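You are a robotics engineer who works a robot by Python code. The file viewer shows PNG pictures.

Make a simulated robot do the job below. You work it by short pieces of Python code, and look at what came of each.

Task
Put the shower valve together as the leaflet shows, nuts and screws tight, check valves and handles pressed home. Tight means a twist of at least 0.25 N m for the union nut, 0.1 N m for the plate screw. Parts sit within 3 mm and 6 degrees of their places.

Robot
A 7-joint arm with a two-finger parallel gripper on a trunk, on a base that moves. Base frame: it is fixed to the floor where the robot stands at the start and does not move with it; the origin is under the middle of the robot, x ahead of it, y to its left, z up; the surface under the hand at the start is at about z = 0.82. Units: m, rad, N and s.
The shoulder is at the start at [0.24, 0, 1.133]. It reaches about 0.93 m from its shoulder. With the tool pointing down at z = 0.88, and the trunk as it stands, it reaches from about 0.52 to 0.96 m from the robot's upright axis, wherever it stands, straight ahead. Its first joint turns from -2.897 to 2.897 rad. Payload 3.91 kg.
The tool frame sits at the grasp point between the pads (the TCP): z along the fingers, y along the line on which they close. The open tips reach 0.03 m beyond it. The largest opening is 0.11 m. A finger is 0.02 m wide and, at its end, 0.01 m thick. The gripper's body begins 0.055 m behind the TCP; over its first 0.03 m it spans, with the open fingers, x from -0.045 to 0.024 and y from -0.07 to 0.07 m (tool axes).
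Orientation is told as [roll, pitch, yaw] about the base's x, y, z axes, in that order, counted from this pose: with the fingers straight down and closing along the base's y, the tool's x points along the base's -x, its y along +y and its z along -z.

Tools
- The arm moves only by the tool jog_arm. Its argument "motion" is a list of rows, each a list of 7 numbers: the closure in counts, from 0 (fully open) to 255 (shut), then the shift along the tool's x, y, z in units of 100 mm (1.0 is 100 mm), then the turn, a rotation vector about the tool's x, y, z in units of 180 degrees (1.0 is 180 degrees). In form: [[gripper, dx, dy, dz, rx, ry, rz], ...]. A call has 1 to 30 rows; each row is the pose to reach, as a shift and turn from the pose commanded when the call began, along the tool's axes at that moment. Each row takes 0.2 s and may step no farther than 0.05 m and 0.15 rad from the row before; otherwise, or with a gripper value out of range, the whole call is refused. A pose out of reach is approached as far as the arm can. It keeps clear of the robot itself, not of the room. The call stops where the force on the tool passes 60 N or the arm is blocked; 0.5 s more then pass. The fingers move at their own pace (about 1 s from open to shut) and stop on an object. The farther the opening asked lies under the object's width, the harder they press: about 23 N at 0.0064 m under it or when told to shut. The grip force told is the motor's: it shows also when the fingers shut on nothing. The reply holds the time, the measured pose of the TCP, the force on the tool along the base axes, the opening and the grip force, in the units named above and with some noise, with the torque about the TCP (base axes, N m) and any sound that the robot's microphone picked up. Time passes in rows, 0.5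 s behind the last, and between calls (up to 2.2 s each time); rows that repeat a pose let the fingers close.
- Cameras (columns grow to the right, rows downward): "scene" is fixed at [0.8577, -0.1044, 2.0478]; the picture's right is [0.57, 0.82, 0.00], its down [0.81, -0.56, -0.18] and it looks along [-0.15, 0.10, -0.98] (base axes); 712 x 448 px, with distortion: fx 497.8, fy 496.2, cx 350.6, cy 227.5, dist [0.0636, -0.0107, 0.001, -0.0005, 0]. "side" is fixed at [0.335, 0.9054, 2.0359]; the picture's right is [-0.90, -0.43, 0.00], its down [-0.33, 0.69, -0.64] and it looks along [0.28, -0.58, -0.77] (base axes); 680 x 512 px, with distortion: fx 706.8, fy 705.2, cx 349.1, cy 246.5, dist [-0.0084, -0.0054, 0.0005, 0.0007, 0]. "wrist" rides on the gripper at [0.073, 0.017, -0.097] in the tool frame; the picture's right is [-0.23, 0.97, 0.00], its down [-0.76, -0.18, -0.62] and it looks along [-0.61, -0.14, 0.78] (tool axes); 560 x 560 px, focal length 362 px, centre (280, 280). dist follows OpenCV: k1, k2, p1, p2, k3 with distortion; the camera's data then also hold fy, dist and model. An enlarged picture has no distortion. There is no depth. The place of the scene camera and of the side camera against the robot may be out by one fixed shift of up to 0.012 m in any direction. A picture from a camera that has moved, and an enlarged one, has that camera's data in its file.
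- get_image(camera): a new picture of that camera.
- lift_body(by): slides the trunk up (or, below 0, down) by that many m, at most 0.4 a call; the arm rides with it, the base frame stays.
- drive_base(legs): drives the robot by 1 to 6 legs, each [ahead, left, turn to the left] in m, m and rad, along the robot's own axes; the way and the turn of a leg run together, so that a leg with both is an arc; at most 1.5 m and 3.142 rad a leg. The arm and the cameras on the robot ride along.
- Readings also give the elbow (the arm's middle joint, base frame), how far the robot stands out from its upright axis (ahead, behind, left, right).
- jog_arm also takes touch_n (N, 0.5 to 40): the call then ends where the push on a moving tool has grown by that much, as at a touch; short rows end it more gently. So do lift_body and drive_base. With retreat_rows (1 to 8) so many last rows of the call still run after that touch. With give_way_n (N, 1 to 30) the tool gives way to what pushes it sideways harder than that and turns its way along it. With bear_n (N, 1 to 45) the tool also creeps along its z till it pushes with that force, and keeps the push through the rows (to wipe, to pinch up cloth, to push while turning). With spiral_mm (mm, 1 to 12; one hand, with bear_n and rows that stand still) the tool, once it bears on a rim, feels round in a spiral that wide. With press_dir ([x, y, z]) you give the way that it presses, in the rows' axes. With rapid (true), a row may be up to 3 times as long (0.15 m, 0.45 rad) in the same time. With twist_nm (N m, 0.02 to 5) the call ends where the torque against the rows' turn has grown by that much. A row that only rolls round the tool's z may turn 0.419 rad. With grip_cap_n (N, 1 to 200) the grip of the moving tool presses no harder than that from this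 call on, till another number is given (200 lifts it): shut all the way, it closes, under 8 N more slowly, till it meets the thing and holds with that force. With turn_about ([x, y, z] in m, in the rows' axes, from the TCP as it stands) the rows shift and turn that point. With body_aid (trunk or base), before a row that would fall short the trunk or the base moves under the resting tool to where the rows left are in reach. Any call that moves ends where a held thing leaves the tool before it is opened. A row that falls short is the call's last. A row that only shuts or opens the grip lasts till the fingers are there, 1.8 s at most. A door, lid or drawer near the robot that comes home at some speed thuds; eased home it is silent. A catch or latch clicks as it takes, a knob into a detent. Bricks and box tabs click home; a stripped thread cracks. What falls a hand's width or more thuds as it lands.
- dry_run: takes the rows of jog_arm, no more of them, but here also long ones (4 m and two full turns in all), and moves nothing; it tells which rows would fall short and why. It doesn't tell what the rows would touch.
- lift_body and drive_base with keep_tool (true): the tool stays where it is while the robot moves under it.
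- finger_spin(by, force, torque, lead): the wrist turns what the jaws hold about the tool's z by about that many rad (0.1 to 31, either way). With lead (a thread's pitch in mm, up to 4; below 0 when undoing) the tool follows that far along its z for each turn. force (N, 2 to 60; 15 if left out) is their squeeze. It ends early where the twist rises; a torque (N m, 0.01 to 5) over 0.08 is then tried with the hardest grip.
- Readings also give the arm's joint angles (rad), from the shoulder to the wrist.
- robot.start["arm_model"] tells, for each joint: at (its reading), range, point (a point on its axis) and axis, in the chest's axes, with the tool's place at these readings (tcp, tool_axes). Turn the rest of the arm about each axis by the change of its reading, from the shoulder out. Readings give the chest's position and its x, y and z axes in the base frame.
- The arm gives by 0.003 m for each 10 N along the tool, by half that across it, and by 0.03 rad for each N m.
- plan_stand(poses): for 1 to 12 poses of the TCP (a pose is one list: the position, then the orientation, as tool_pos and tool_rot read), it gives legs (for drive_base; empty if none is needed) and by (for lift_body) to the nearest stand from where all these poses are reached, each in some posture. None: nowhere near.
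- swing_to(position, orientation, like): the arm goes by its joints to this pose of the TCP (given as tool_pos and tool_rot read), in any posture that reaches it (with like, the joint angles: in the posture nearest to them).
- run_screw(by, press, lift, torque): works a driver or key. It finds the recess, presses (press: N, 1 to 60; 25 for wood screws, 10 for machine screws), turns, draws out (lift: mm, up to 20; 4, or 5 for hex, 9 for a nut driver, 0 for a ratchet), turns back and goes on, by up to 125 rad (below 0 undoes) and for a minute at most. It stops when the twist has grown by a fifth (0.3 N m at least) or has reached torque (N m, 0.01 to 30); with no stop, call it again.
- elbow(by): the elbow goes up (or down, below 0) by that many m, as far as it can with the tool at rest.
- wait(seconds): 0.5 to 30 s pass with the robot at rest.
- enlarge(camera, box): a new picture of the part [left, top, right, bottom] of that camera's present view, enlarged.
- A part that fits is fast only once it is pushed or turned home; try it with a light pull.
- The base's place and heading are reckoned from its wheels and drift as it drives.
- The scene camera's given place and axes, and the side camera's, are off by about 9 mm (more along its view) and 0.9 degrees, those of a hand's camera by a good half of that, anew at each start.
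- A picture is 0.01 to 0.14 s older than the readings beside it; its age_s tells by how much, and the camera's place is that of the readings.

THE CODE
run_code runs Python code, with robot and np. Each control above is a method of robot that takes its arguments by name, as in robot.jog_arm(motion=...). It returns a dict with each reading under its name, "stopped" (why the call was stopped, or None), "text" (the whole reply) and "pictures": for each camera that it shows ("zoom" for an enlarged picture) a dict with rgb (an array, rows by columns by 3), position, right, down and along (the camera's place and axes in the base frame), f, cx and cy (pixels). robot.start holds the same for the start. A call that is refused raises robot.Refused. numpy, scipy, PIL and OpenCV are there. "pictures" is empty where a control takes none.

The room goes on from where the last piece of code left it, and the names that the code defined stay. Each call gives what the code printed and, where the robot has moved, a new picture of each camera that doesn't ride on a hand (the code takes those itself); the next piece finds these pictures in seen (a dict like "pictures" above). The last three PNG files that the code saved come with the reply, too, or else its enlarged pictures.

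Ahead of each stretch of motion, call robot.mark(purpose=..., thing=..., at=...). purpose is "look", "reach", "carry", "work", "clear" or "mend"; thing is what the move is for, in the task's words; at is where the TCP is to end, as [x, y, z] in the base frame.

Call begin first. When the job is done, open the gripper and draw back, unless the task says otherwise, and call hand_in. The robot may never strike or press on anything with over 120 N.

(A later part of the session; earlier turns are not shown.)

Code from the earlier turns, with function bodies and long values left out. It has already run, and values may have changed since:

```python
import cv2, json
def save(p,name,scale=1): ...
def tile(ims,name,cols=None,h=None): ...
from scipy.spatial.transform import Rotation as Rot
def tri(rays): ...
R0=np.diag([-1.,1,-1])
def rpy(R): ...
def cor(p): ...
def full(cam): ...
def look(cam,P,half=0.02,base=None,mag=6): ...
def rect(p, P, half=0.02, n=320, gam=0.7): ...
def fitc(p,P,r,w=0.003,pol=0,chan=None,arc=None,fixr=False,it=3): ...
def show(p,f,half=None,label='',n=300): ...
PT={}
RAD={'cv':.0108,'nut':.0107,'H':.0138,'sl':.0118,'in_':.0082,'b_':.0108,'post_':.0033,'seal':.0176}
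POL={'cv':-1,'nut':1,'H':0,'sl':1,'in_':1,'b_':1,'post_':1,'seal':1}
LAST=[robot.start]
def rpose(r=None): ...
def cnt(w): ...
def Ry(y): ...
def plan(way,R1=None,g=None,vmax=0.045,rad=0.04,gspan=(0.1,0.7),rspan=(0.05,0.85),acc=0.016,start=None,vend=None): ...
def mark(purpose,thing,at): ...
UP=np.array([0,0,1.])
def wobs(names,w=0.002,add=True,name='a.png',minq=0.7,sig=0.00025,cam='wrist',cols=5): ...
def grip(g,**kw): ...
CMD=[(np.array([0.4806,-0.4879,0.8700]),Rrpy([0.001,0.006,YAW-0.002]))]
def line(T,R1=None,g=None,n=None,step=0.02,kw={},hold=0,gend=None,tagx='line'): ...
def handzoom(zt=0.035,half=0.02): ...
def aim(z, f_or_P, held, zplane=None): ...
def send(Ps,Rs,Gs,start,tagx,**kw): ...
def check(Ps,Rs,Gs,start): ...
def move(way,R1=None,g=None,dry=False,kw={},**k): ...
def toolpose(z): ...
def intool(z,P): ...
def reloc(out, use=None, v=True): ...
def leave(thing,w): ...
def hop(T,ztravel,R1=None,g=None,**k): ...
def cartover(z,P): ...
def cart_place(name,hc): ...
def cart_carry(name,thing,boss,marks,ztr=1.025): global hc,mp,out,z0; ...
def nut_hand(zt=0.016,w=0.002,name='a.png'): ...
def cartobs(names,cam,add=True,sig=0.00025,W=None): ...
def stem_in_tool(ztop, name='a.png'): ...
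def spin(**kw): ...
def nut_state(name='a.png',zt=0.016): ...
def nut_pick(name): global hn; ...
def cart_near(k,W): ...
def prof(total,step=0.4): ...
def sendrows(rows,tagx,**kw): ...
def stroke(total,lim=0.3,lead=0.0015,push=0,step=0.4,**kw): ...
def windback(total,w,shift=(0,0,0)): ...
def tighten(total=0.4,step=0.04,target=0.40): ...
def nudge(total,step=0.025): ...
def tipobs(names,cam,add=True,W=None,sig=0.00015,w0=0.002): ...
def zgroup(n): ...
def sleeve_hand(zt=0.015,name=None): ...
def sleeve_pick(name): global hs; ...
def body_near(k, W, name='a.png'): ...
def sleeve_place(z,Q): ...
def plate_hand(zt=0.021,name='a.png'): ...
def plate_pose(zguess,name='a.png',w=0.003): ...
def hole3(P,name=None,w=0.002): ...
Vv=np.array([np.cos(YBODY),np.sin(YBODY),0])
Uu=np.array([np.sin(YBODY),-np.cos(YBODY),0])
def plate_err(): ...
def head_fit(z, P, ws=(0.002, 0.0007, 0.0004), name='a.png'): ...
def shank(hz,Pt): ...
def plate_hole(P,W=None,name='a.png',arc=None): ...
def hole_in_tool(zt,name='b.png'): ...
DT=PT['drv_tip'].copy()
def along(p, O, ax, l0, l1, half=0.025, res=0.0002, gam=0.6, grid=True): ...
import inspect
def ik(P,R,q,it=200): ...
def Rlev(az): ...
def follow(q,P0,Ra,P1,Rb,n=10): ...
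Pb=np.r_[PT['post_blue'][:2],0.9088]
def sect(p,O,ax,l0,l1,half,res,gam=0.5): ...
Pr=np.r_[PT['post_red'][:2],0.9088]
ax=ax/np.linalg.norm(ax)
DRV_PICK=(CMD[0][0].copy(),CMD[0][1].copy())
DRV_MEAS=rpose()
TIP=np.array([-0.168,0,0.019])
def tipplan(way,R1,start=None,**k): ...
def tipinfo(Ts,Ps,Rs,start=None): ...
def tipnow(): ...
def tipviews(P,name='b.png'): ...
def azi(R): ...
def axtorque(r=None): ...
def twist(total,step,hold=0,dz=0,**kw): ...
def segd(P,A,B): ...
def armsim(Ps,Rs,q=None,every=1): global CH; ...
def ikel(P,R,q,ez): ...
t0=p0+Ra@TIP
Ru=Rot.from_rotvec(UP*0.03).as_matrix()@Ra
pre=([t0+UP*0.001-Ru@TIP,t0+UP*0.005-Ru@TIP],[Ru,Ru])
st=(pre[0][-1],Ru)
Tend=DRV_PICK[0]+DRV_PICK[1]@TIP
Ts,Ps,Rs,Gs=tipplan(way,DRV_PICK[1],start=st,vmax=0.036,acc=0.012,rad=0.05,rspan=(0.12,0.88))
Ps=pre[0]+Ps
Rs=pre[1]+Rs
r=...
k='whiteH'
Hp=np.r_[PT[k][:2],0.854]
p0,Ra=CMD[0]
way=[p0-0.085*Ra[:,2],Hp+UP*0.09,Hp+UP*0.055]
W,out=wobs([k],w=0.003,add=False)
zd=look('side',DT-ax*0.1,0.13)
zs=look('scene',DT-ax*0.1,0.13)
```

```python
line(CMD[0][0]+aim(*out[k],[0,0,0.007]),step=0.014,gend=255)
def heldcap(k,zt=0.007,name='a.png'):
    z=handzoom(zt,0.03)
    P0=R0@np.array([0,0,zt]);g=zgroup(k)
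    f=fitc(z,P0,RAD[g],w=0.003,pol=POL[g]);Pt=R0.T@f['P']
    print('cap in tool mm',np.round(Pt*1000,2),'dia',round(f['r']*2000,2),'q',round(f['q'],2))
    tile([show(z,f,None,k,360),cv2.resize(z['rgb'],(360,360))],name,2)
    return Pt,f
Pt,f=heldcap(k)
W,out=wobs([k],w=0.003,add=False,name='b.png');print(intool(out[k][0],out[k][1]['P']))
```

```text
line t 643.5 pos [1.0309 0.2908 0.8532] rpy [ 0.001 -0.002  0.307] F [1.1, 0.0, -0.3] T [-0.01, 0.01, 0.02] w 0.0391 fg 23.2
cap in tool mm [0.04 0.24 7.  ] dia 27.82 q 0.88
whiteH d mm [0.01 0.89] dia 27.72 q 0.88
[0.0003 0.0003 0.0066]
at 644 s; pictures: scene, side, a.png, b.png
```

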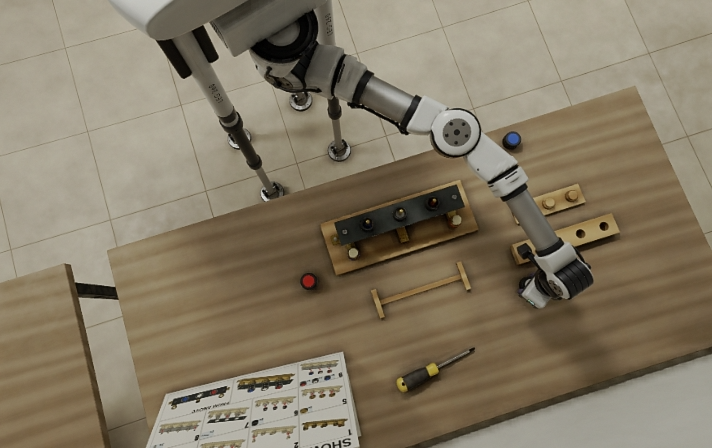

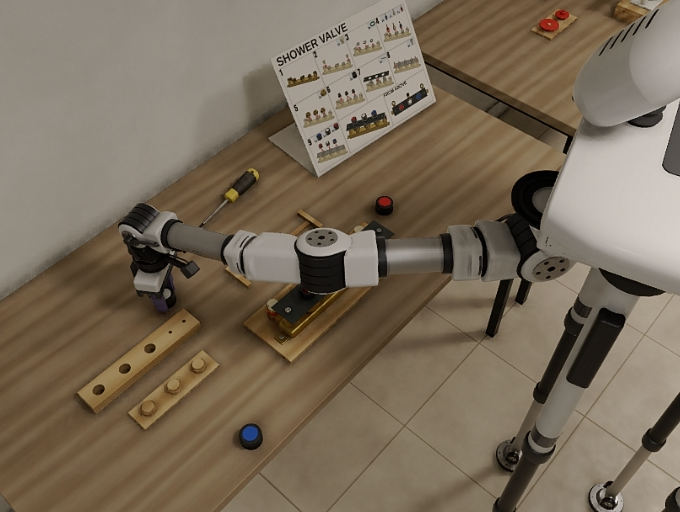

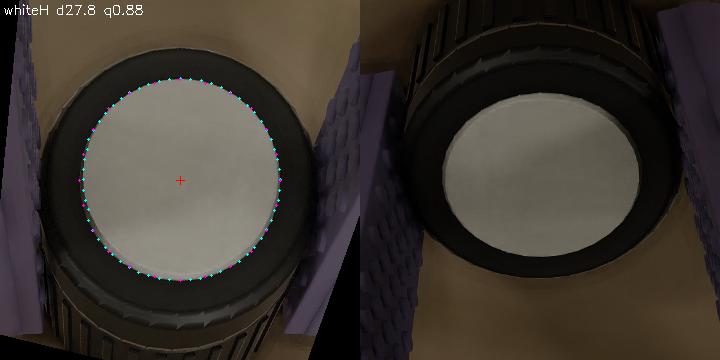

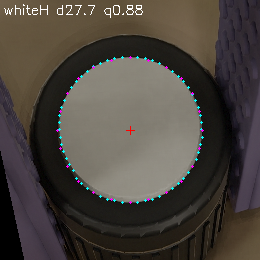

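```python
print({k:PT[k] for k in PT if k.startswith('tip')})
HELD=np.array([0.0003,0.0003,0.0329])
S=np.r_[PT['b_mid'][:2],0.9425]-0.0004*Uu*1 if len(Uu)==3 else np.r_[PT['b_mid'][:2]-0.0004*Uu,0.9425]
T=np.r_[S[:2],0.997]
mark('carry','white handle',np.r_[S[:2],0.955])
hop(T,1.003,Ry(0.3),rad=0.08)
print(LAST[0]['joint angles'],LAST[0]['elbow'])
W=full('wrist');save(W,'w.png')
Pt,f=heldcap(k,0.0066,'b.png')
```

```text
{'tip_blue': array([0.7018, 0.0431, 0.9415]), 'tip_mid': array([0.724 , 0.1199, 0.9415]), 'tip_red': array([0.7461, 0.1967, 0.9415])}
move t 647.0 pos [0.7218 0.1186 0.998 ] rpy [ 0.001 -0.002  0.307] F [0.0, 0.2, -0.9] T [0.01, -0.03, 0.02] w 0.0391 fg 23.1
[-1.302, 1.897, 1.484, 2.267, 1.265, 1.429, 1.874] [0.4889, 0.3924, 1.2424]
cap in tool mm [0.28 0.29 6.6 ] dia 27.7 q 0.96
at 647 s; pictures: scene, side, w.png, b.png
```

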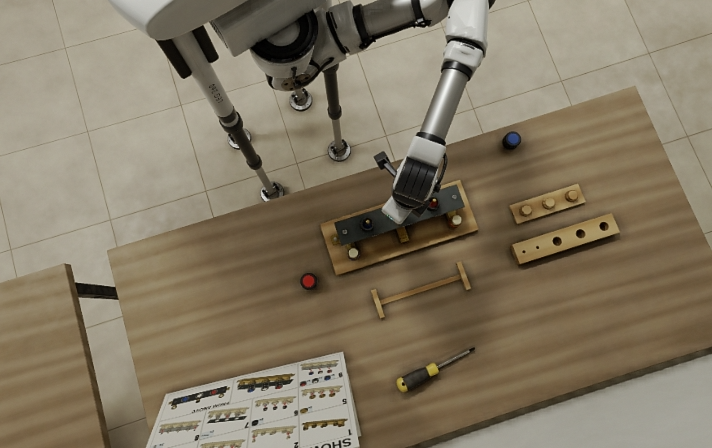

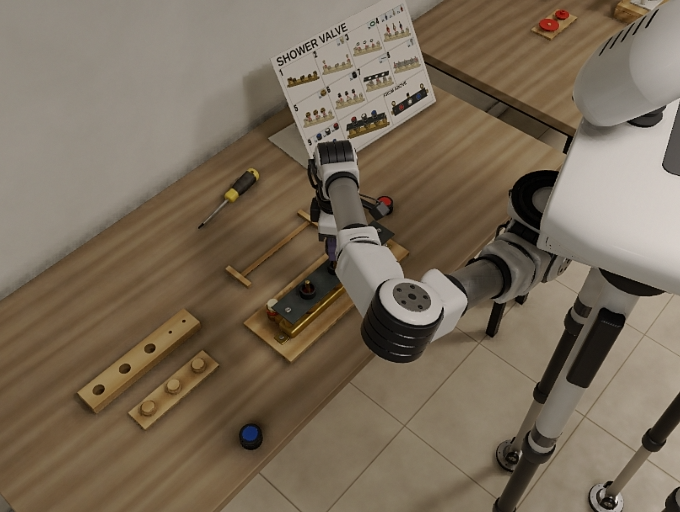

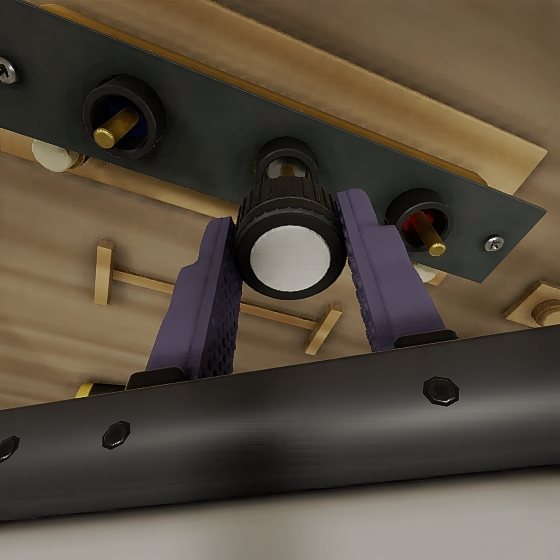

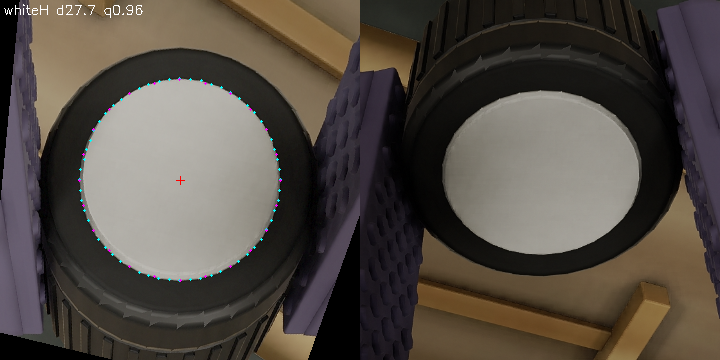

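```python
out,ims=tipobs(['tip_blue','tip_red'],'wrist',add=False,W=W,w0=0.003)
z0,mp=reloc(out)
Sm=mp(np.r_[PT['tip_mid'][:2],0.9425]);print(Sm,intool(z0,Sm),aim(z0,Sm,HELD))
pw,Rw=toolpose(z0);print('tool',pw,rpy(Rw),'meas',rpose()[0],'cmd',CMD[0][0])
zz=[look('wrist',PT[k_]-UP*0.008,0.016,W)['rgb'] for k_ in ['tip_blue','tip_red']]
tile(ims,'a.png',2);tile(zz,'b.png',2)
print([(o[0],o[1]) if not isinstance(o,dict) else 0 for o in []])
```

```text
wrist tip_blue [-0.11  0.24  0.  ] 0.005
wrist tip_red [-0.94 -0.23  0.  ] 0.007
reloc ['tip_blue', 'tip_red'] [-0.22  0.05 -0.62  3.88] max res 0.2
[0.7237 0.12   0.9419] [-0.0015  0.0004  0.0551] [ 0.0017  0.0007 -0.0222]
tool [0.7225 0.119  0.997 ] [0.0025 0.0003 0.3087] meas [0.7218 0.1186 0.998 ] cmd [0.7236 0.12   0.997 ]
[]
at 647 s; pictures: a.png, b.png
```

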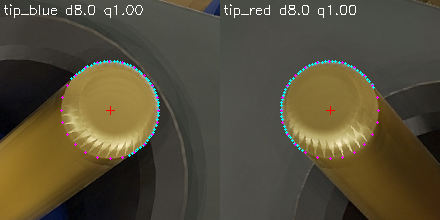

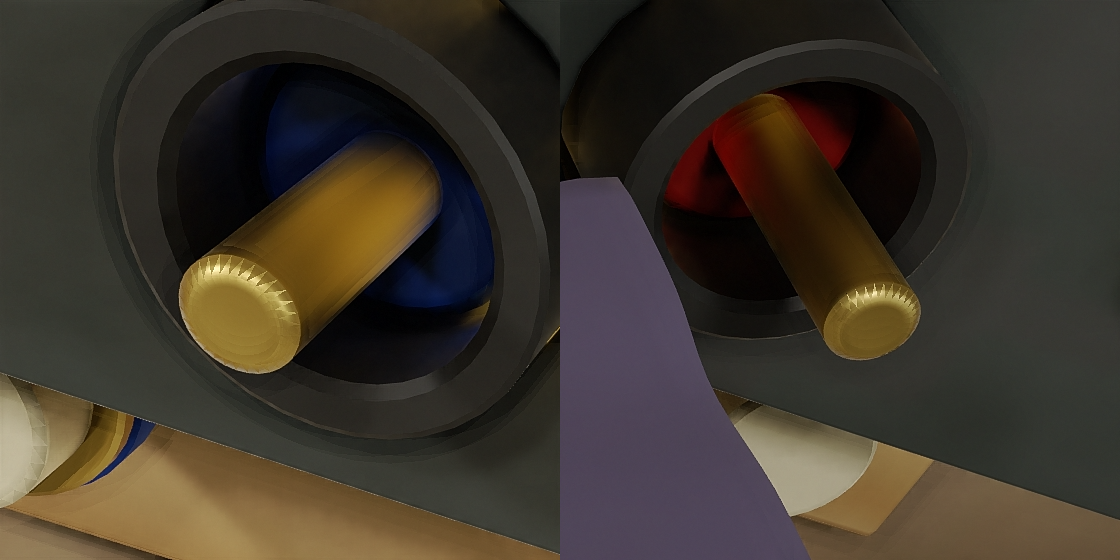

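```python
U3=np.r_[Uu[:2],0];V3=np.r_[Vv[:2],0]
d=aim(z0,Sm-0.0006*U3,HELD)
line(CMD[0][0]+d+UP*0.003,step=0.007)
W=full('wrist')
out,ims=tipobs(['tip_blue','tip_red'],'wrist',add=False,W=W,w0=0.003)
z0,mp=reloc(out)
Sm=mp(np.r_[PT['tip_mid'][:2],0.9425]);print(Sm,intool(z0,Sm),aim(z0,Sm-0.0006*U3,HELD))
tile(ims+[W['rgb']],'a.png',3,400)
```

```text
line t 648.0 pos [0.7233 0.1175 0.9779] rpy [ 0.001 -0.002  0.307] F [0.0, -0.2, -0.6] T [-0.01, -0.03, 0.02] w 0.0391 fg 23.6
wrist tip_blue [-0.73  1.43  0.  ] 0.008
wrist tip_red [-1.23  1.09  0.  ] 0.006
reloc ['tip_blue', 'tip_red'] [-0.77  1.29 -0.37  2.24] max res 0.1
[0.7232 0.1212 0.9421] [0.0002 0.0009 0.0354] [-0.0006  0.0007 -0.0025]
at 648 s; pictures: scene, side, a.png
```

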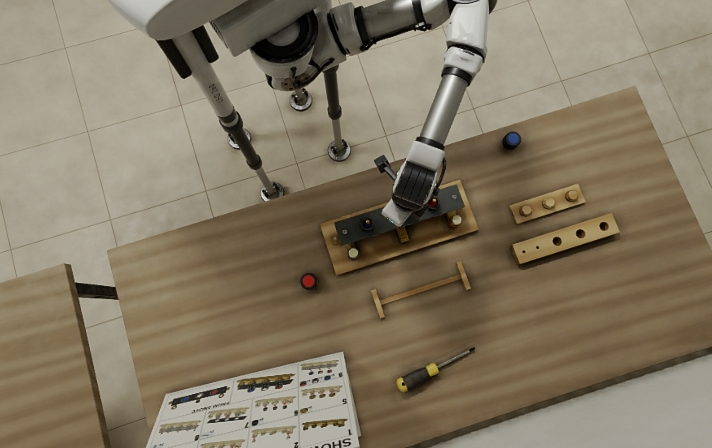

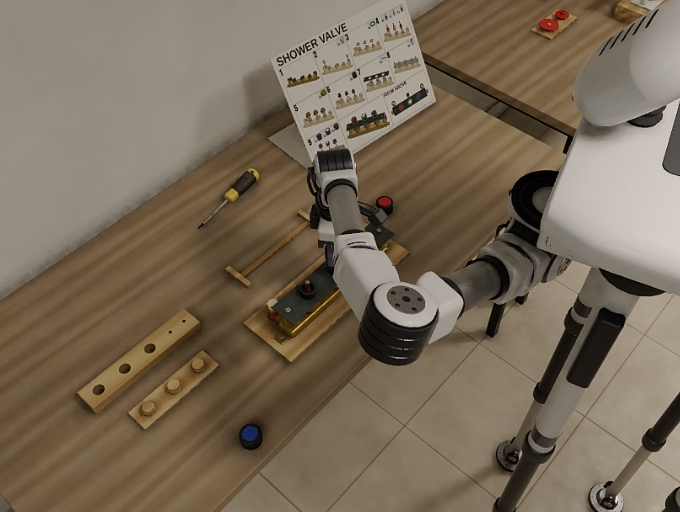

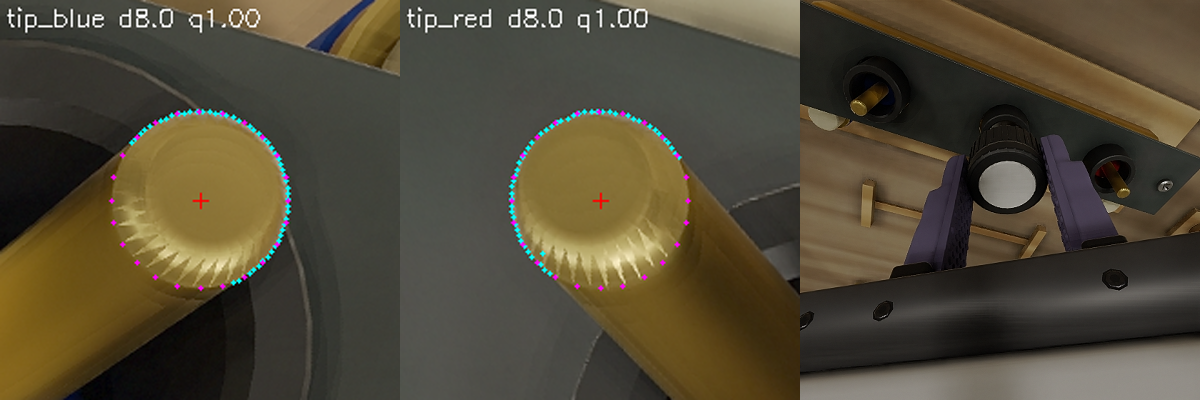

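```python
d=aim(z0,Sm-0.0006*U3,HELD);T=CMD[0][0]+np.r_[0.85*d[:2],0]
mark('work','white handle',np.r_[T[:2],0.955])
D=[0.001,0.0025,0.004,0.006,0.009,0.012,0.015,0.018,0.02,0.022,0.024,0.026]
Ps=[T-UP*x for x in D]
r=send(Ps,[CMD[0][1]]*len(Ps),[255]*len(Ps),CMD[0],'down',touch_n=6)
print('bottom z',rpose()[0][2]-HELD[2])
Pt,f=heldcap(k,0.0066,'b.png')
save(full('wrist'),'w.png')
```

```text
down t 650.8 pos [0.722  0.1187 0.9574] rpy [ 0.001 -0.002  0.307] F [-3.5, -0.9, -0.4] T [-0.05, 0.0, 0.04] w 0.0391 fg 22.6
    ['heard: snap', "stopped in row 11: the force on the tool changed by as much as was asked; the commanded pose now lies on the row's line, as far along as the tool got"]
bottom z 0.9245351660085588
cap in tool mm [0.28 0.28 6.6 ] dia 27.7 q 0.96
at 651 s; pictures: scene, side, b.png, w.png
```

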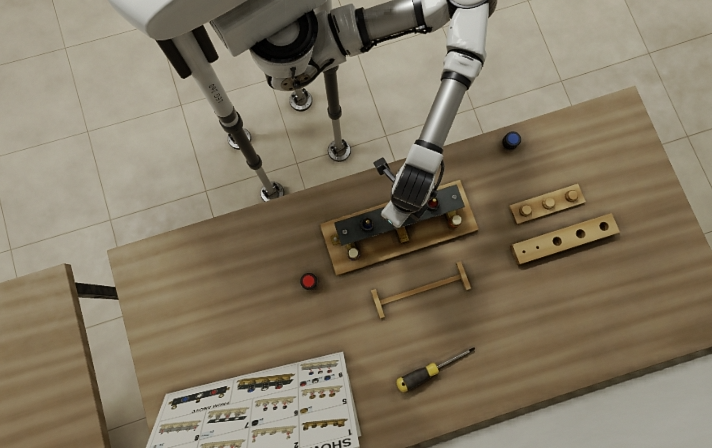

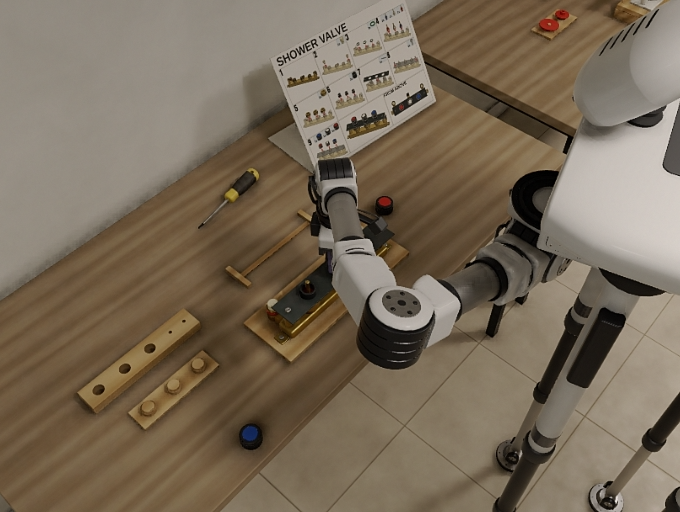

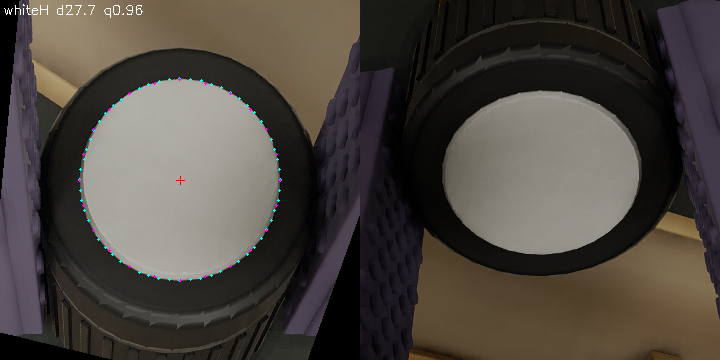

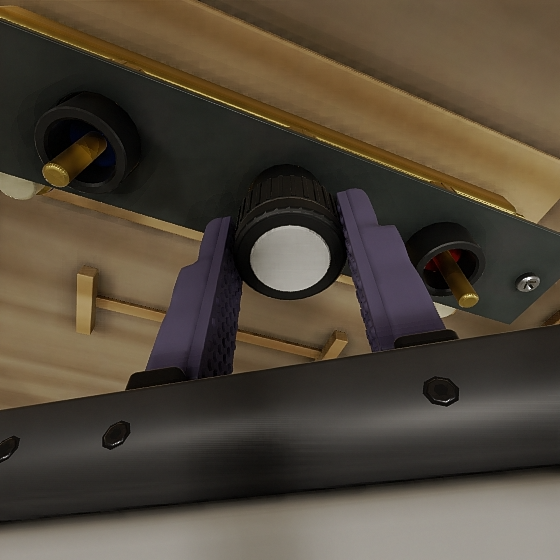

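```python
def pushpull(k,zt):
    F=np.array(LAST[0]['contact_force']);B=CMD[0][0]+np.r_[np.clip(F[:2]*0.00015,-0.0008,0.0008),0];z0_=rpose()[0][2]
    line(B-UP*0.0038,n=2,hold=2,tagx='press');z1=rpose()[0][2]
    line(B+UP*0.002,n=3,hold=2,tagx='pull');z2=rpose()[0][2]
    print('z start/press/pull',z0_,z1,z2);heldcap(k,zt,'b.png')
    return B
B=pushpull(k,0.0066)
```

```text
press t 651.6 pos [0.722  0.1187 0.9574] rpy [ 0.    -0.002  0.307] F [0.0, -2.9, 7.2] T [-0.06, 0.06, 0.0] w 0.0391 fg 23.2
    ['mean force: [-0.56, -3.54, 7.92]']
pull t 652.7 pos [0.722  0.1187 0.9574] rpy [ 0.    -0.002  0.307] F [0.2, -4.2, -6.0] T [-0.02, -0.01, -0.01] w 0.0391 fg 22.8
    ['mean force: [0.18, -3.91, -5.46]']
z start/press/pull 0.9574351660085588 0.9574351660085588 0.9574351660085588
cap in tool mm [0.28 0.27 6.6 ] dia 27.7 q 0.96
at 653 s; pictures: scene, side, b.png
```

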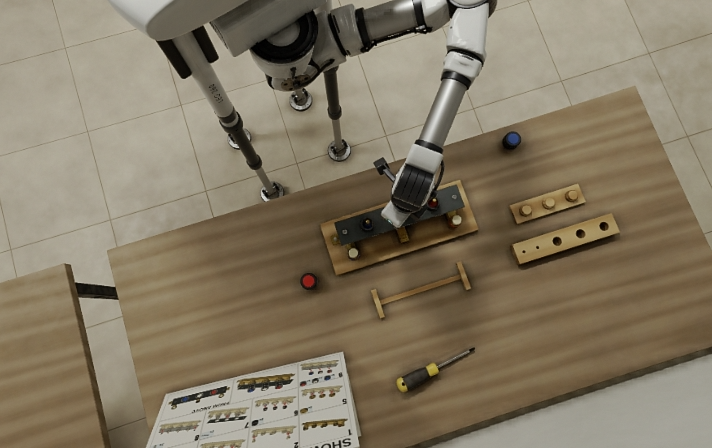

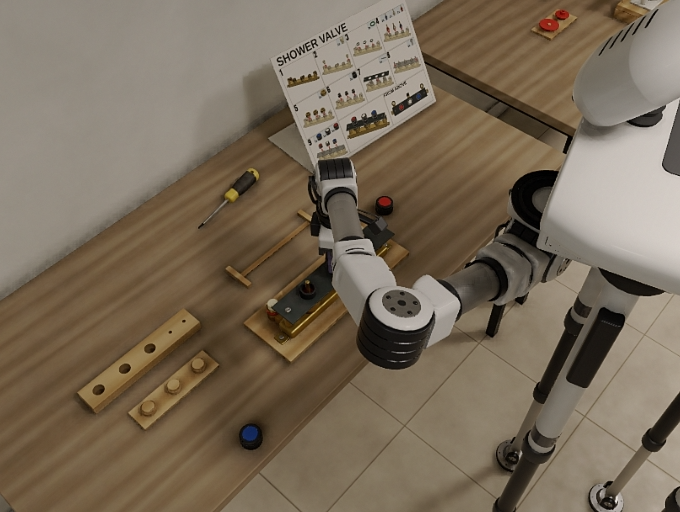

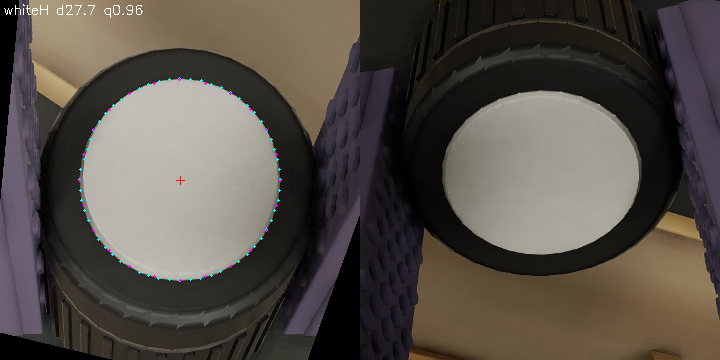

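```python
def letgo(thing,B):
    mark('clear',thing,B+UP*0.045)
    send([B],[CMD[0][1]],[cnt(0.056)],CMD[0],'relax') if False else None
    CMD[0]=CMD[0];grip(cnt(0.058))
def toHandle(k,name,yaw=0.3):
    Hp=np.r_[PT[k][:2],0.854];p0=CMD[0][0]
    way=[np.r_[p0[:2],1.005],np.r_[Hp[:2],1.005],Hp+UP*0.055]
    Ps,Rs,Gs,_,_=plan(way+[Hp],Ry(yaw),None,start=CMD[0],rad=0.05);check(Ps,Rs,Gs,CMD[0])
    mark('reach',name,Hp)
    move(way,Ry(yaw),None,rad=0.05,acc=0.014)
    print(LAST[0]['joint angles'],LAST[0]['elbow'])
    W,out=wobs([k],w=0.003,add=False);save(W,'w.png');print(aim(*out[k],[0,0,0.007]));return out
leave('white handle',0.058)
k='redH';out=toHandle(k,'red handle')
zs=look('scene',np.r_[PT['b_mid'][:2],0.93],0.05);zd=look('side',np.r_[PT['b_mid'][:2],0.93],0.05)
tile([zs['rgb'],zd['rgb']],'b.png',2,480)
```

```text
grip t 653.9 pos [0.7221 0.1185 0.9574] rpy [ 0.001 -0.002  0.307] F [-1.0, 0.0, -0.3] T [0.02, -0.03, 0.01] w 0.0577 fg 0.1
    ['mean force: [-0.05, -0.07, -0.17]']
move t 656.9 pos [ 0.7293 -0.1452  0.9082] rpy [ 0.001 -0.002  0.307] F [-0.1, 0.0, -0.4] T [0.01, 0.02, -0.03] w 0.0577 fg 0.0
[-0.485, 1.756, 1.714, 2.079, 1.477, 1.36, 1.264] [0.6944, 0.2092, 1.1834]
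redH d mm [0.38 0.51] dia 27.86 q 0.99
[-0.0006 -0.0001 -0.0547]
at 657 s; pictures: scene, side, a.png, w.png, b.png
```

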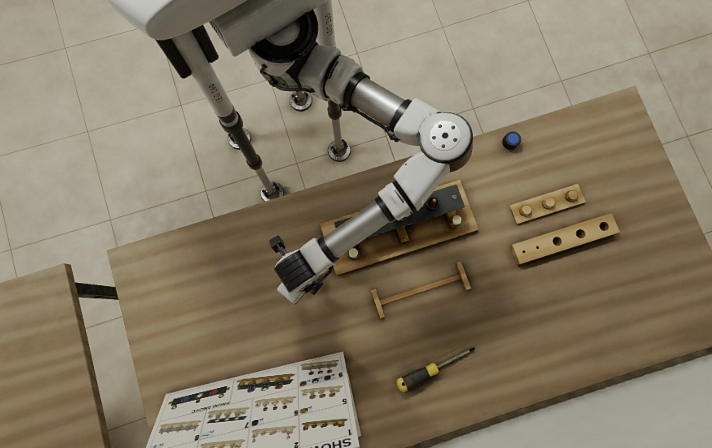

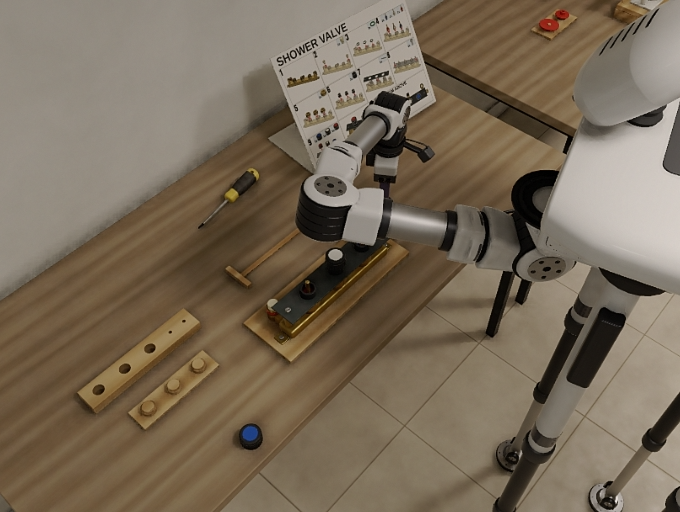

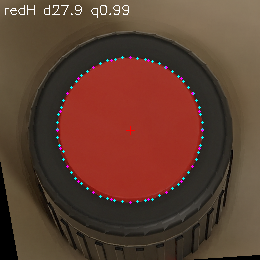

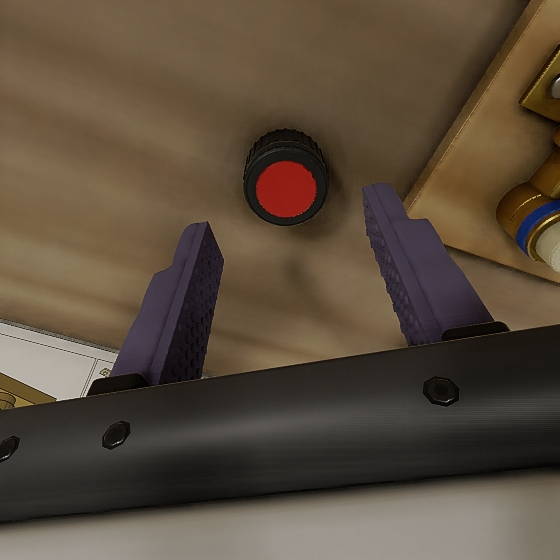

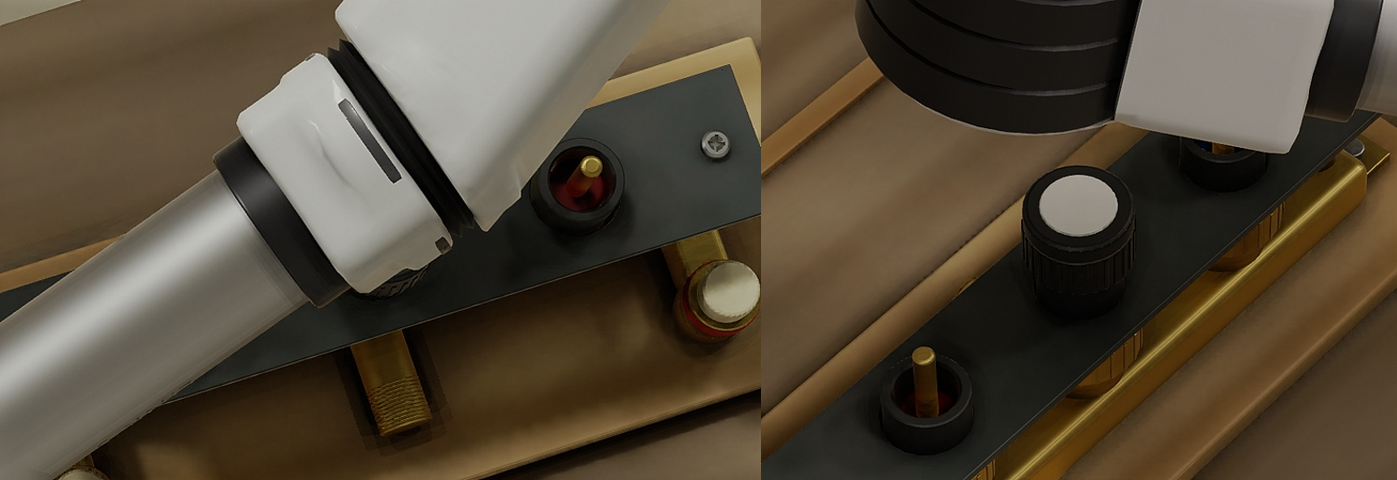

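```python
rays=[]
for cam in ['scene','side']:
    o,_=tipobs(['tip_red'],cam,add=False)
    z,f=o['tip_red'];rays.append((np.array(z['position']),(f['P']-z['position'])/np.linalg.norm(f['P']-z['position'])))
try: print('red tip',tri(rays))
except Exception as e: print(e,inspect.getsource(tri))
CAPM=np.r_[PT['b_mid'][:2]-0.0004*U3[:2],0.9508]
z=look('side',CAPM,0.025);f=fitc(z,CAPM,0.0138,w=0.003,pol=POL[zgroup('whiteH')]);print('white cap side',np.round((f['P']-CAPM)*1000,2),f['r']*2000,f['q'])
line(CMD[0][0]+aim(*out[k],[0,0,0.007]),step=0.014,gend=255)
W,o2=wobs([k],w=0.003,add=False,name='b.png');cap=intool(o2[k][0],o2[k][1]['P']);print('cap',cap)
if abs(LAST[0]['gripper_width']-0.0391)<0.002:
    S=np.r_[PT['b_red'][:2],0.9425]
    mark('carry','red handle',np.r_[S[:2],0.957])
    hop(np.r_[S[:2],0.995],1.012,Ry(0.3),rad=0.06)
    print(LAST[0]['joint angles'],LAST[0]['elbow'])
    W=full('wrist');save(W,'w.png')
    Pt,f=heldcap(k,cap[2],'b.png');HELD=np.r_[Pt[:2],cap[2]+0.0263]
```

```text
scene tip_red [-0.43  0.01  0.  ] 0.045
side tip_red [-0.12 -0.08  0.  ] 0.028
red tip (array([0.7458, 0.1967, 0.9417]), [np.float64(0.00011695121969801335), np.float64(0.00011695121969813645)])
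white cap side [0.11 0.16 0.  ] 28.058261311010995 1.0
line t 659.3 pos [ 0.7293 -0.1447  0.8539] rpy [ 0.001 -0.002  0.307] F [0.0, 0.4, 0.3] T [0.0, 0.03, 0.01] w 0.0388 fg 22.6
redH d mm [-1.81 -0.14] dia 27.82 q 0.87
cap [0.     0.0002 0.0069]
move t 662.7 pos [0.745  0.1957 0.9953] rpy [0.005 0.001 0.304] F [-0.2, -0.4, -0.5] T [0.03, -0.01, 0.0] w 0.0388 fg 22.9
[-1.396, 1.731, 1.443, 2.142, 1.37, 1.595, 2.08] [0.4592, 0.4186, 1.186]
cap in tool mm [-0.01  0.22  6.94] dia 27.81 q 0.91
at 663 s; pictures: scene, side, w.png, b.png
```

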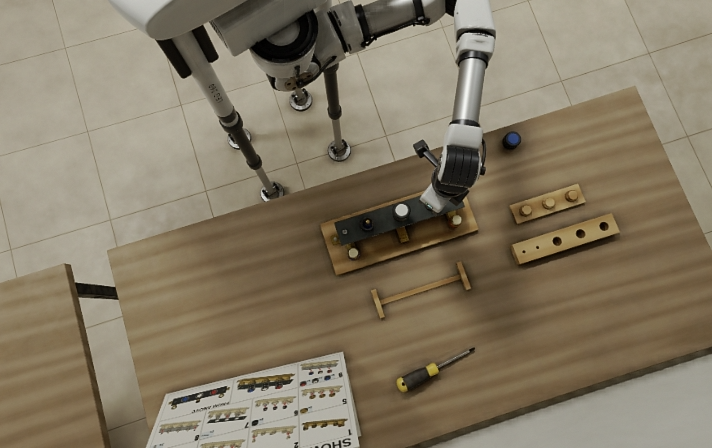

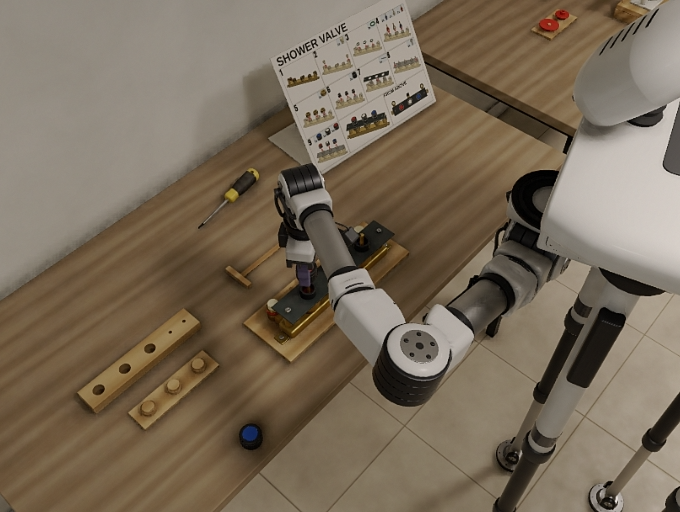

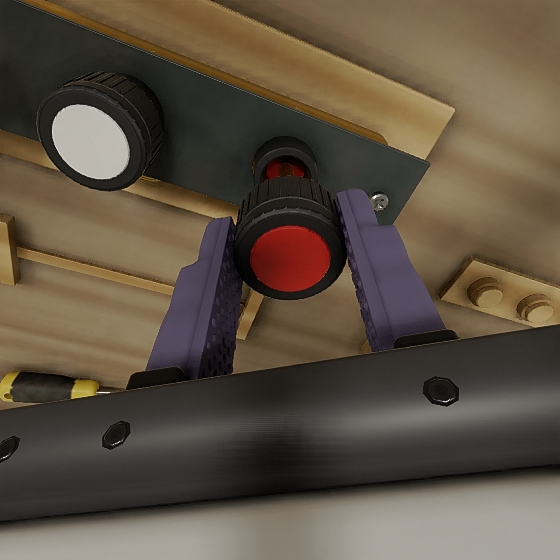

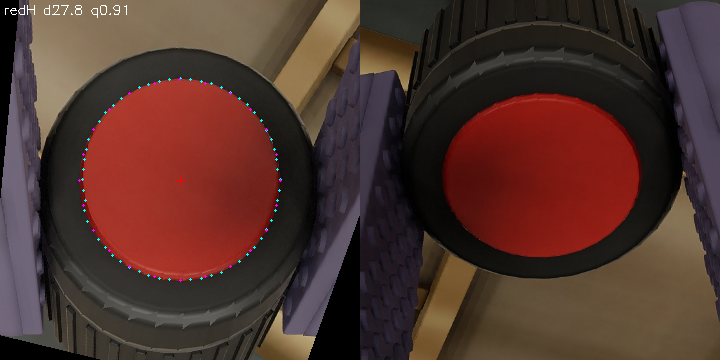

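```python
def capfit(cam,P,W=None,kk='whiteH'):
    z=look(cam,P,0.025,W);f=fitc(z,P,0.0139,w=0.003,pol=POL[zgroup(kk)]);return z,f
def rayof(z,P): o=np.array(z['position']);d=P-o;return (o,d/np.linalg.norm(d))
zc,fc=capfit('scene',CAPM);print('scene',np.round((fc['P']-CAPM)*1000,2),fc['r']*2000,fc['q'])
sidepos=np.array(cor(full('side'))['position'])
Pc,res=tri([rayof(zc,fc['P']),(sidepos,(CAPM+[0.00011,0.00016,0]-sidepos)/np.linalg.norm(CAPM+[0.00011,0.00016,0]-sidepos))]);print('white cap',Pc,res)
PT['cap_mid']=Pc;PT['head_red']=Pr.copy();PT['head_blue']=Pb.copy()
zw,fw=capfit('wrist',Pc,W);print('wrist',np.round((fw['P']-Pc)*1000,2),fw['r']*2000,fw['q'])
zh=look('wrist',Pr,0.012,W)
tile([show(zw,fw,None,'cap',400),rect(zh,Pr,0.008,400,0.8)],'a.png',2)
```

```text
scene [-0.2   0.14  0.  ] 27.72111702184176 1.0
white cap [0.7235 0.1202 0.9509] [np.float64(0.00014265601675530505), np.float64(0.0001426560167551304)]
wrist [-1.36  0.73  0.  ] 27.62390478011145 1.0
at 663 s; pictures: a.png
```

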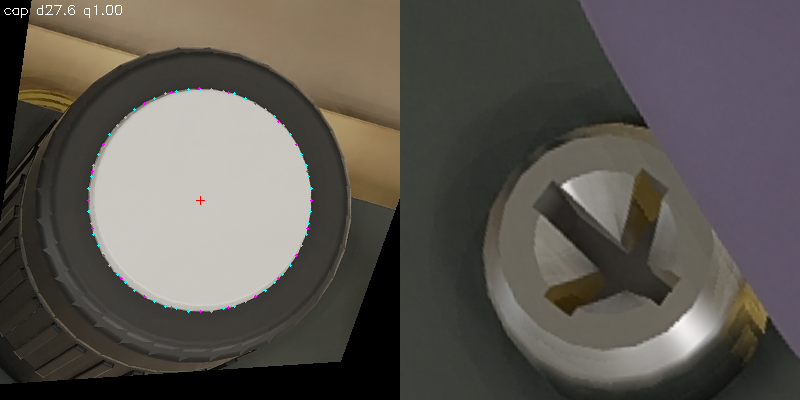

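```python
out={'cap_mid':(zw,fw),'head_red':(zh,dict(P=Pr+[-0.00164,-0.00016,0],q=1.0))}
z0,mp=reloc(out)
SR=np.array([0.7458,0.1967,0.9425]);Sm=mp(SR);d=aim(z0,Sm,HELD);print(intool(z0,Sm),d)
line(CMD[0][0]+d+UP*0.003,step=0.007)
W=full('wrist')
zw,fw=capfit('wrist',PT['cap_mid'],W);print('wrist',np.round((fw['P']-PT['cap_mid'])*1000,2),fw['r']*2000,fw['q'])
zh=look('wrist',Pr,0.012,W)
tile([show(zw,fw,None,'cap',400),rect(zh,Pr,0.008,400,0.8),W['rgb']],'a.png',3,400)
```

```text
reloc ['cap_mid', 'head_red'] [-1.04  0.21 -1.09  0.96] max res 0.1
[-0.0001  0.0002  0.0534] [ 0.      0.0002 -0.0202]
line t 663.7 pos [0.7446 0.1962 0.9783] rpy [0.005 0.002 0.304] F [0.7, -0.4, 0.1] T [0.0, 0.01, 0.02] w 0.0388 fg 22.8
wrist [0.27 0.41 0.  ] 27.83117113467854 1.0
at 664 s; pictures: scene, side, a.png
```

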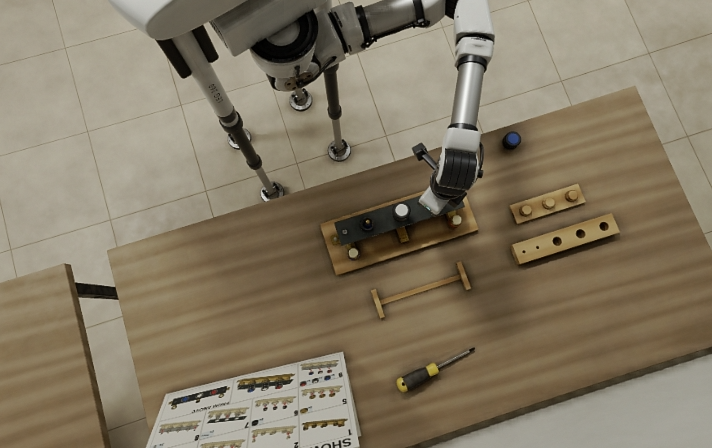

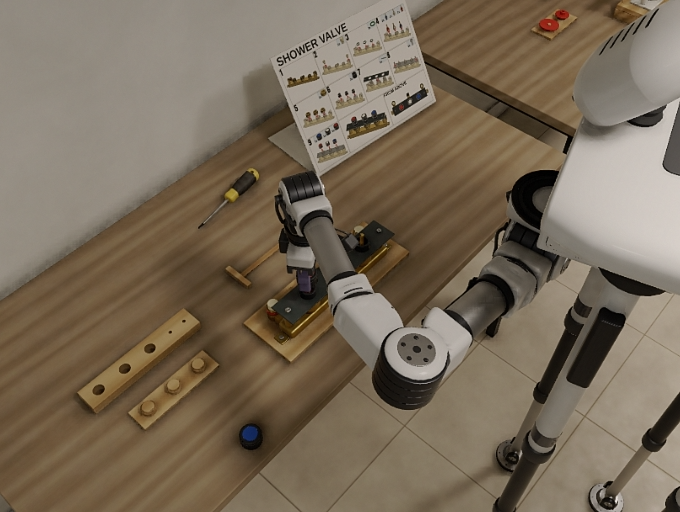

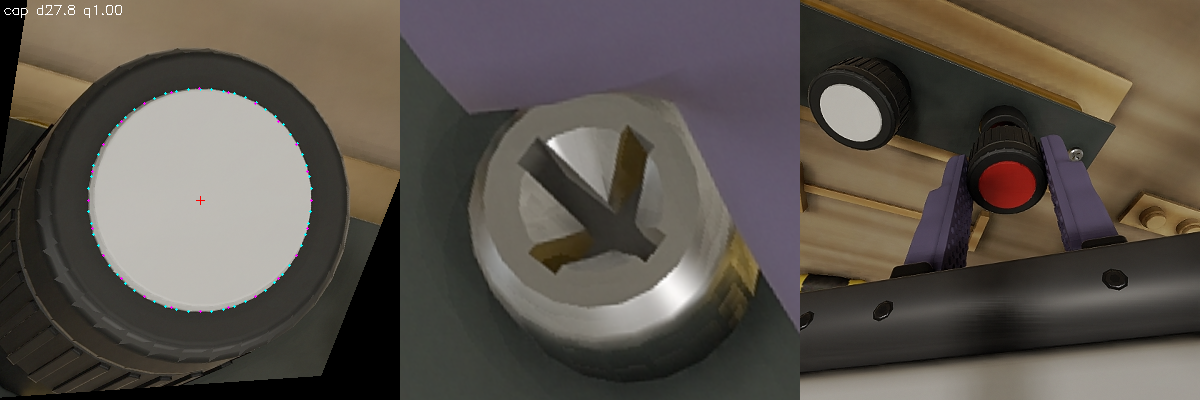

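```python
out={'cap_mid':(zw,fw),'head_red':(zh,dict(P=Pr+[0.00008,0.0004,0],q=1.0))}
z0,mp=reloc(out);Sm=mp(SR);d=aim(z0,Sm,HELD);print(d)
def pushon(d,name):
    T=CMD[0][0]+np.r_[0.85*d[:2],0]
    mark('work',name,np.r_[T[:2],0.957])
    D=[0.001,0.0025,0.004,0.006,0.009,0.012,0.015,0.018,0.02,0.022,0.024,0.026,0.028]
    Ps=[T-UP*x for x in D]
    r=send(Ps,[CMD[0][1]]*len(Ps),[255]*len(Ps),CMD[0],'down',touch_n=7)
    print('bottom z',rpose()[0][2]-HELD[2]);return r
assert np.linalg.norm(d[:2])<0.002
r=pushon(d,'red handle')
if 'snap' in r['text']: B=pushpull(k,cap[2])
save(full('wrist'),'w.png')
```

```text
reloc ['cap_mid', 'head_red'] [ 0.21  0.4  -0.06  1.28] max res 0.1
[ 0.0001  0.0003 -0.0034]
down t 666.8 pos [0.7448 0.1954 0.9581] rpy [0.003 0.001 0.304] F [-0.2, 0.0, 0.9] T [-0.1, -0.05, 0.02] w 0.0388 fg 22.9
    ['heard: snap', "stopped in row 13: the force on the tool changed by as much as was asked; the commanded pose now lies on the row's line, as far along as the tool got"]
bottom z 0.924895768539022
press t 667.6 pos [0.7448 0.1954 0.9581] rpy [ 0.003 -0.001  0.304] F [0.1, 0.5, 9.8] T [-0.07, 0.03, 0.0] w 0.0388 fg 22.7
    ['mean force: [-0.03, 0.2, 10.18]']
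pull t 668.7 pos [0.7448 0.1954 0.9581] rpy [0.003 0.001 0.304] F [-1.2, 0.2, -5.6] T [-0.05, -0.07, -0.02] w 0.0388 fg 22.8
    ['mean force: [-0.44, 0.18, -4.92]']
z start/press/pull 0.9581351660085587 0.9581351660085587 0.9581351660085587
cap in tool mm [0.   0.23 6.94] dia 27.82 q 0.89
at 669 s; pictures: scene, side, b.png, w.png
```

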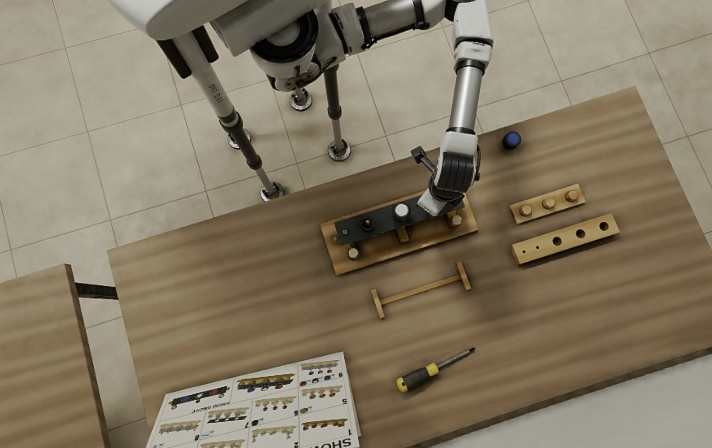

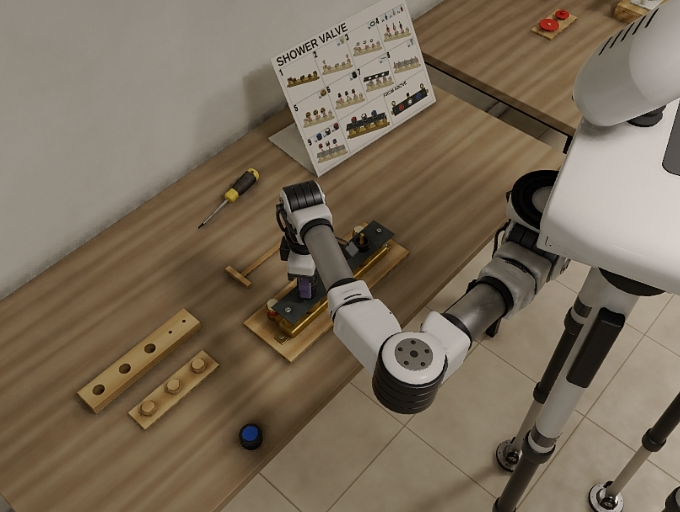

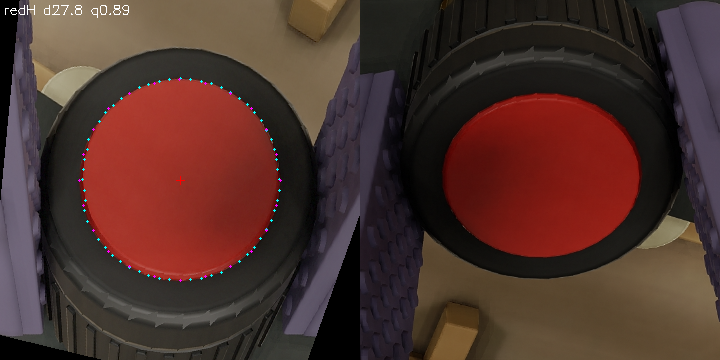

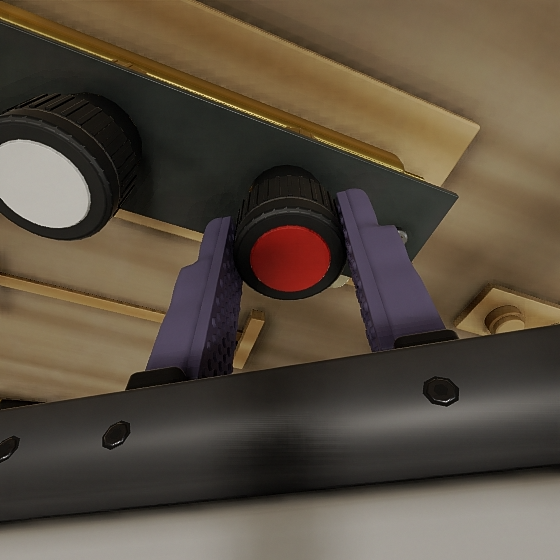

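```python
leave('red handle',0.058)
k='blueH';out=toHandle(k,'blue handle',0.35)
rays=[]
for cam in ['scene','side']:
    o,_=tipobs(['tip_blue'],cam,add=False)
    z,f=o['tip_blue'];rays.append(rayof(z,f['P']))
print('blue tip',tri(rays))
zs=look('scene',np.r_[PT['b_mid'][:2],0.93],0.08);zd=look('side',np.r_[PT['b_mid'][:2],0.93],0.08)
tile([zs['rgb'],zd['rgb']],'b.png',2,480)
```

```text
grip t 669.9 pos [0.7449 0.1954 0.9582] rpy [0.003 0.001 0.304] F [-0.5, 0.1, 0.2] T [-0.03, 0.01, 0.04] w 0.0582 fg 0.0
    ['mean force: [-0.03, -0.08, -0.26]']
move t 672.8 pos [0.7148 0.478  0.9093] rpy [0.    0.001 0.352] F [-0.4, 0.0, -0.4] T [0.0, 0.0, 0.0] w 0.0582 fg 0.0
[-1.693, 1.571, 1.597, 1.676, 1.576, 1.546, 2.806] [0.3547, 0.4373, 1.1217]
blueH d mm [0.66 1.07] dia 27.81 q 0.98
[ 0.0014  0.0006 -0.056 ]
scene tip_blue [-0.    0.34  0.  ] 0.044
side tip_blue [0.22 0.22 0.  ] 0.018
blue tip (array([0.7019, 0.0435, 0.9417]), [np.float64(6.758367203105844e-05), np.float64(6.758367203097626e-05)])
at 673 s; pictures: scene, side, a.png, w.png, b.png
```

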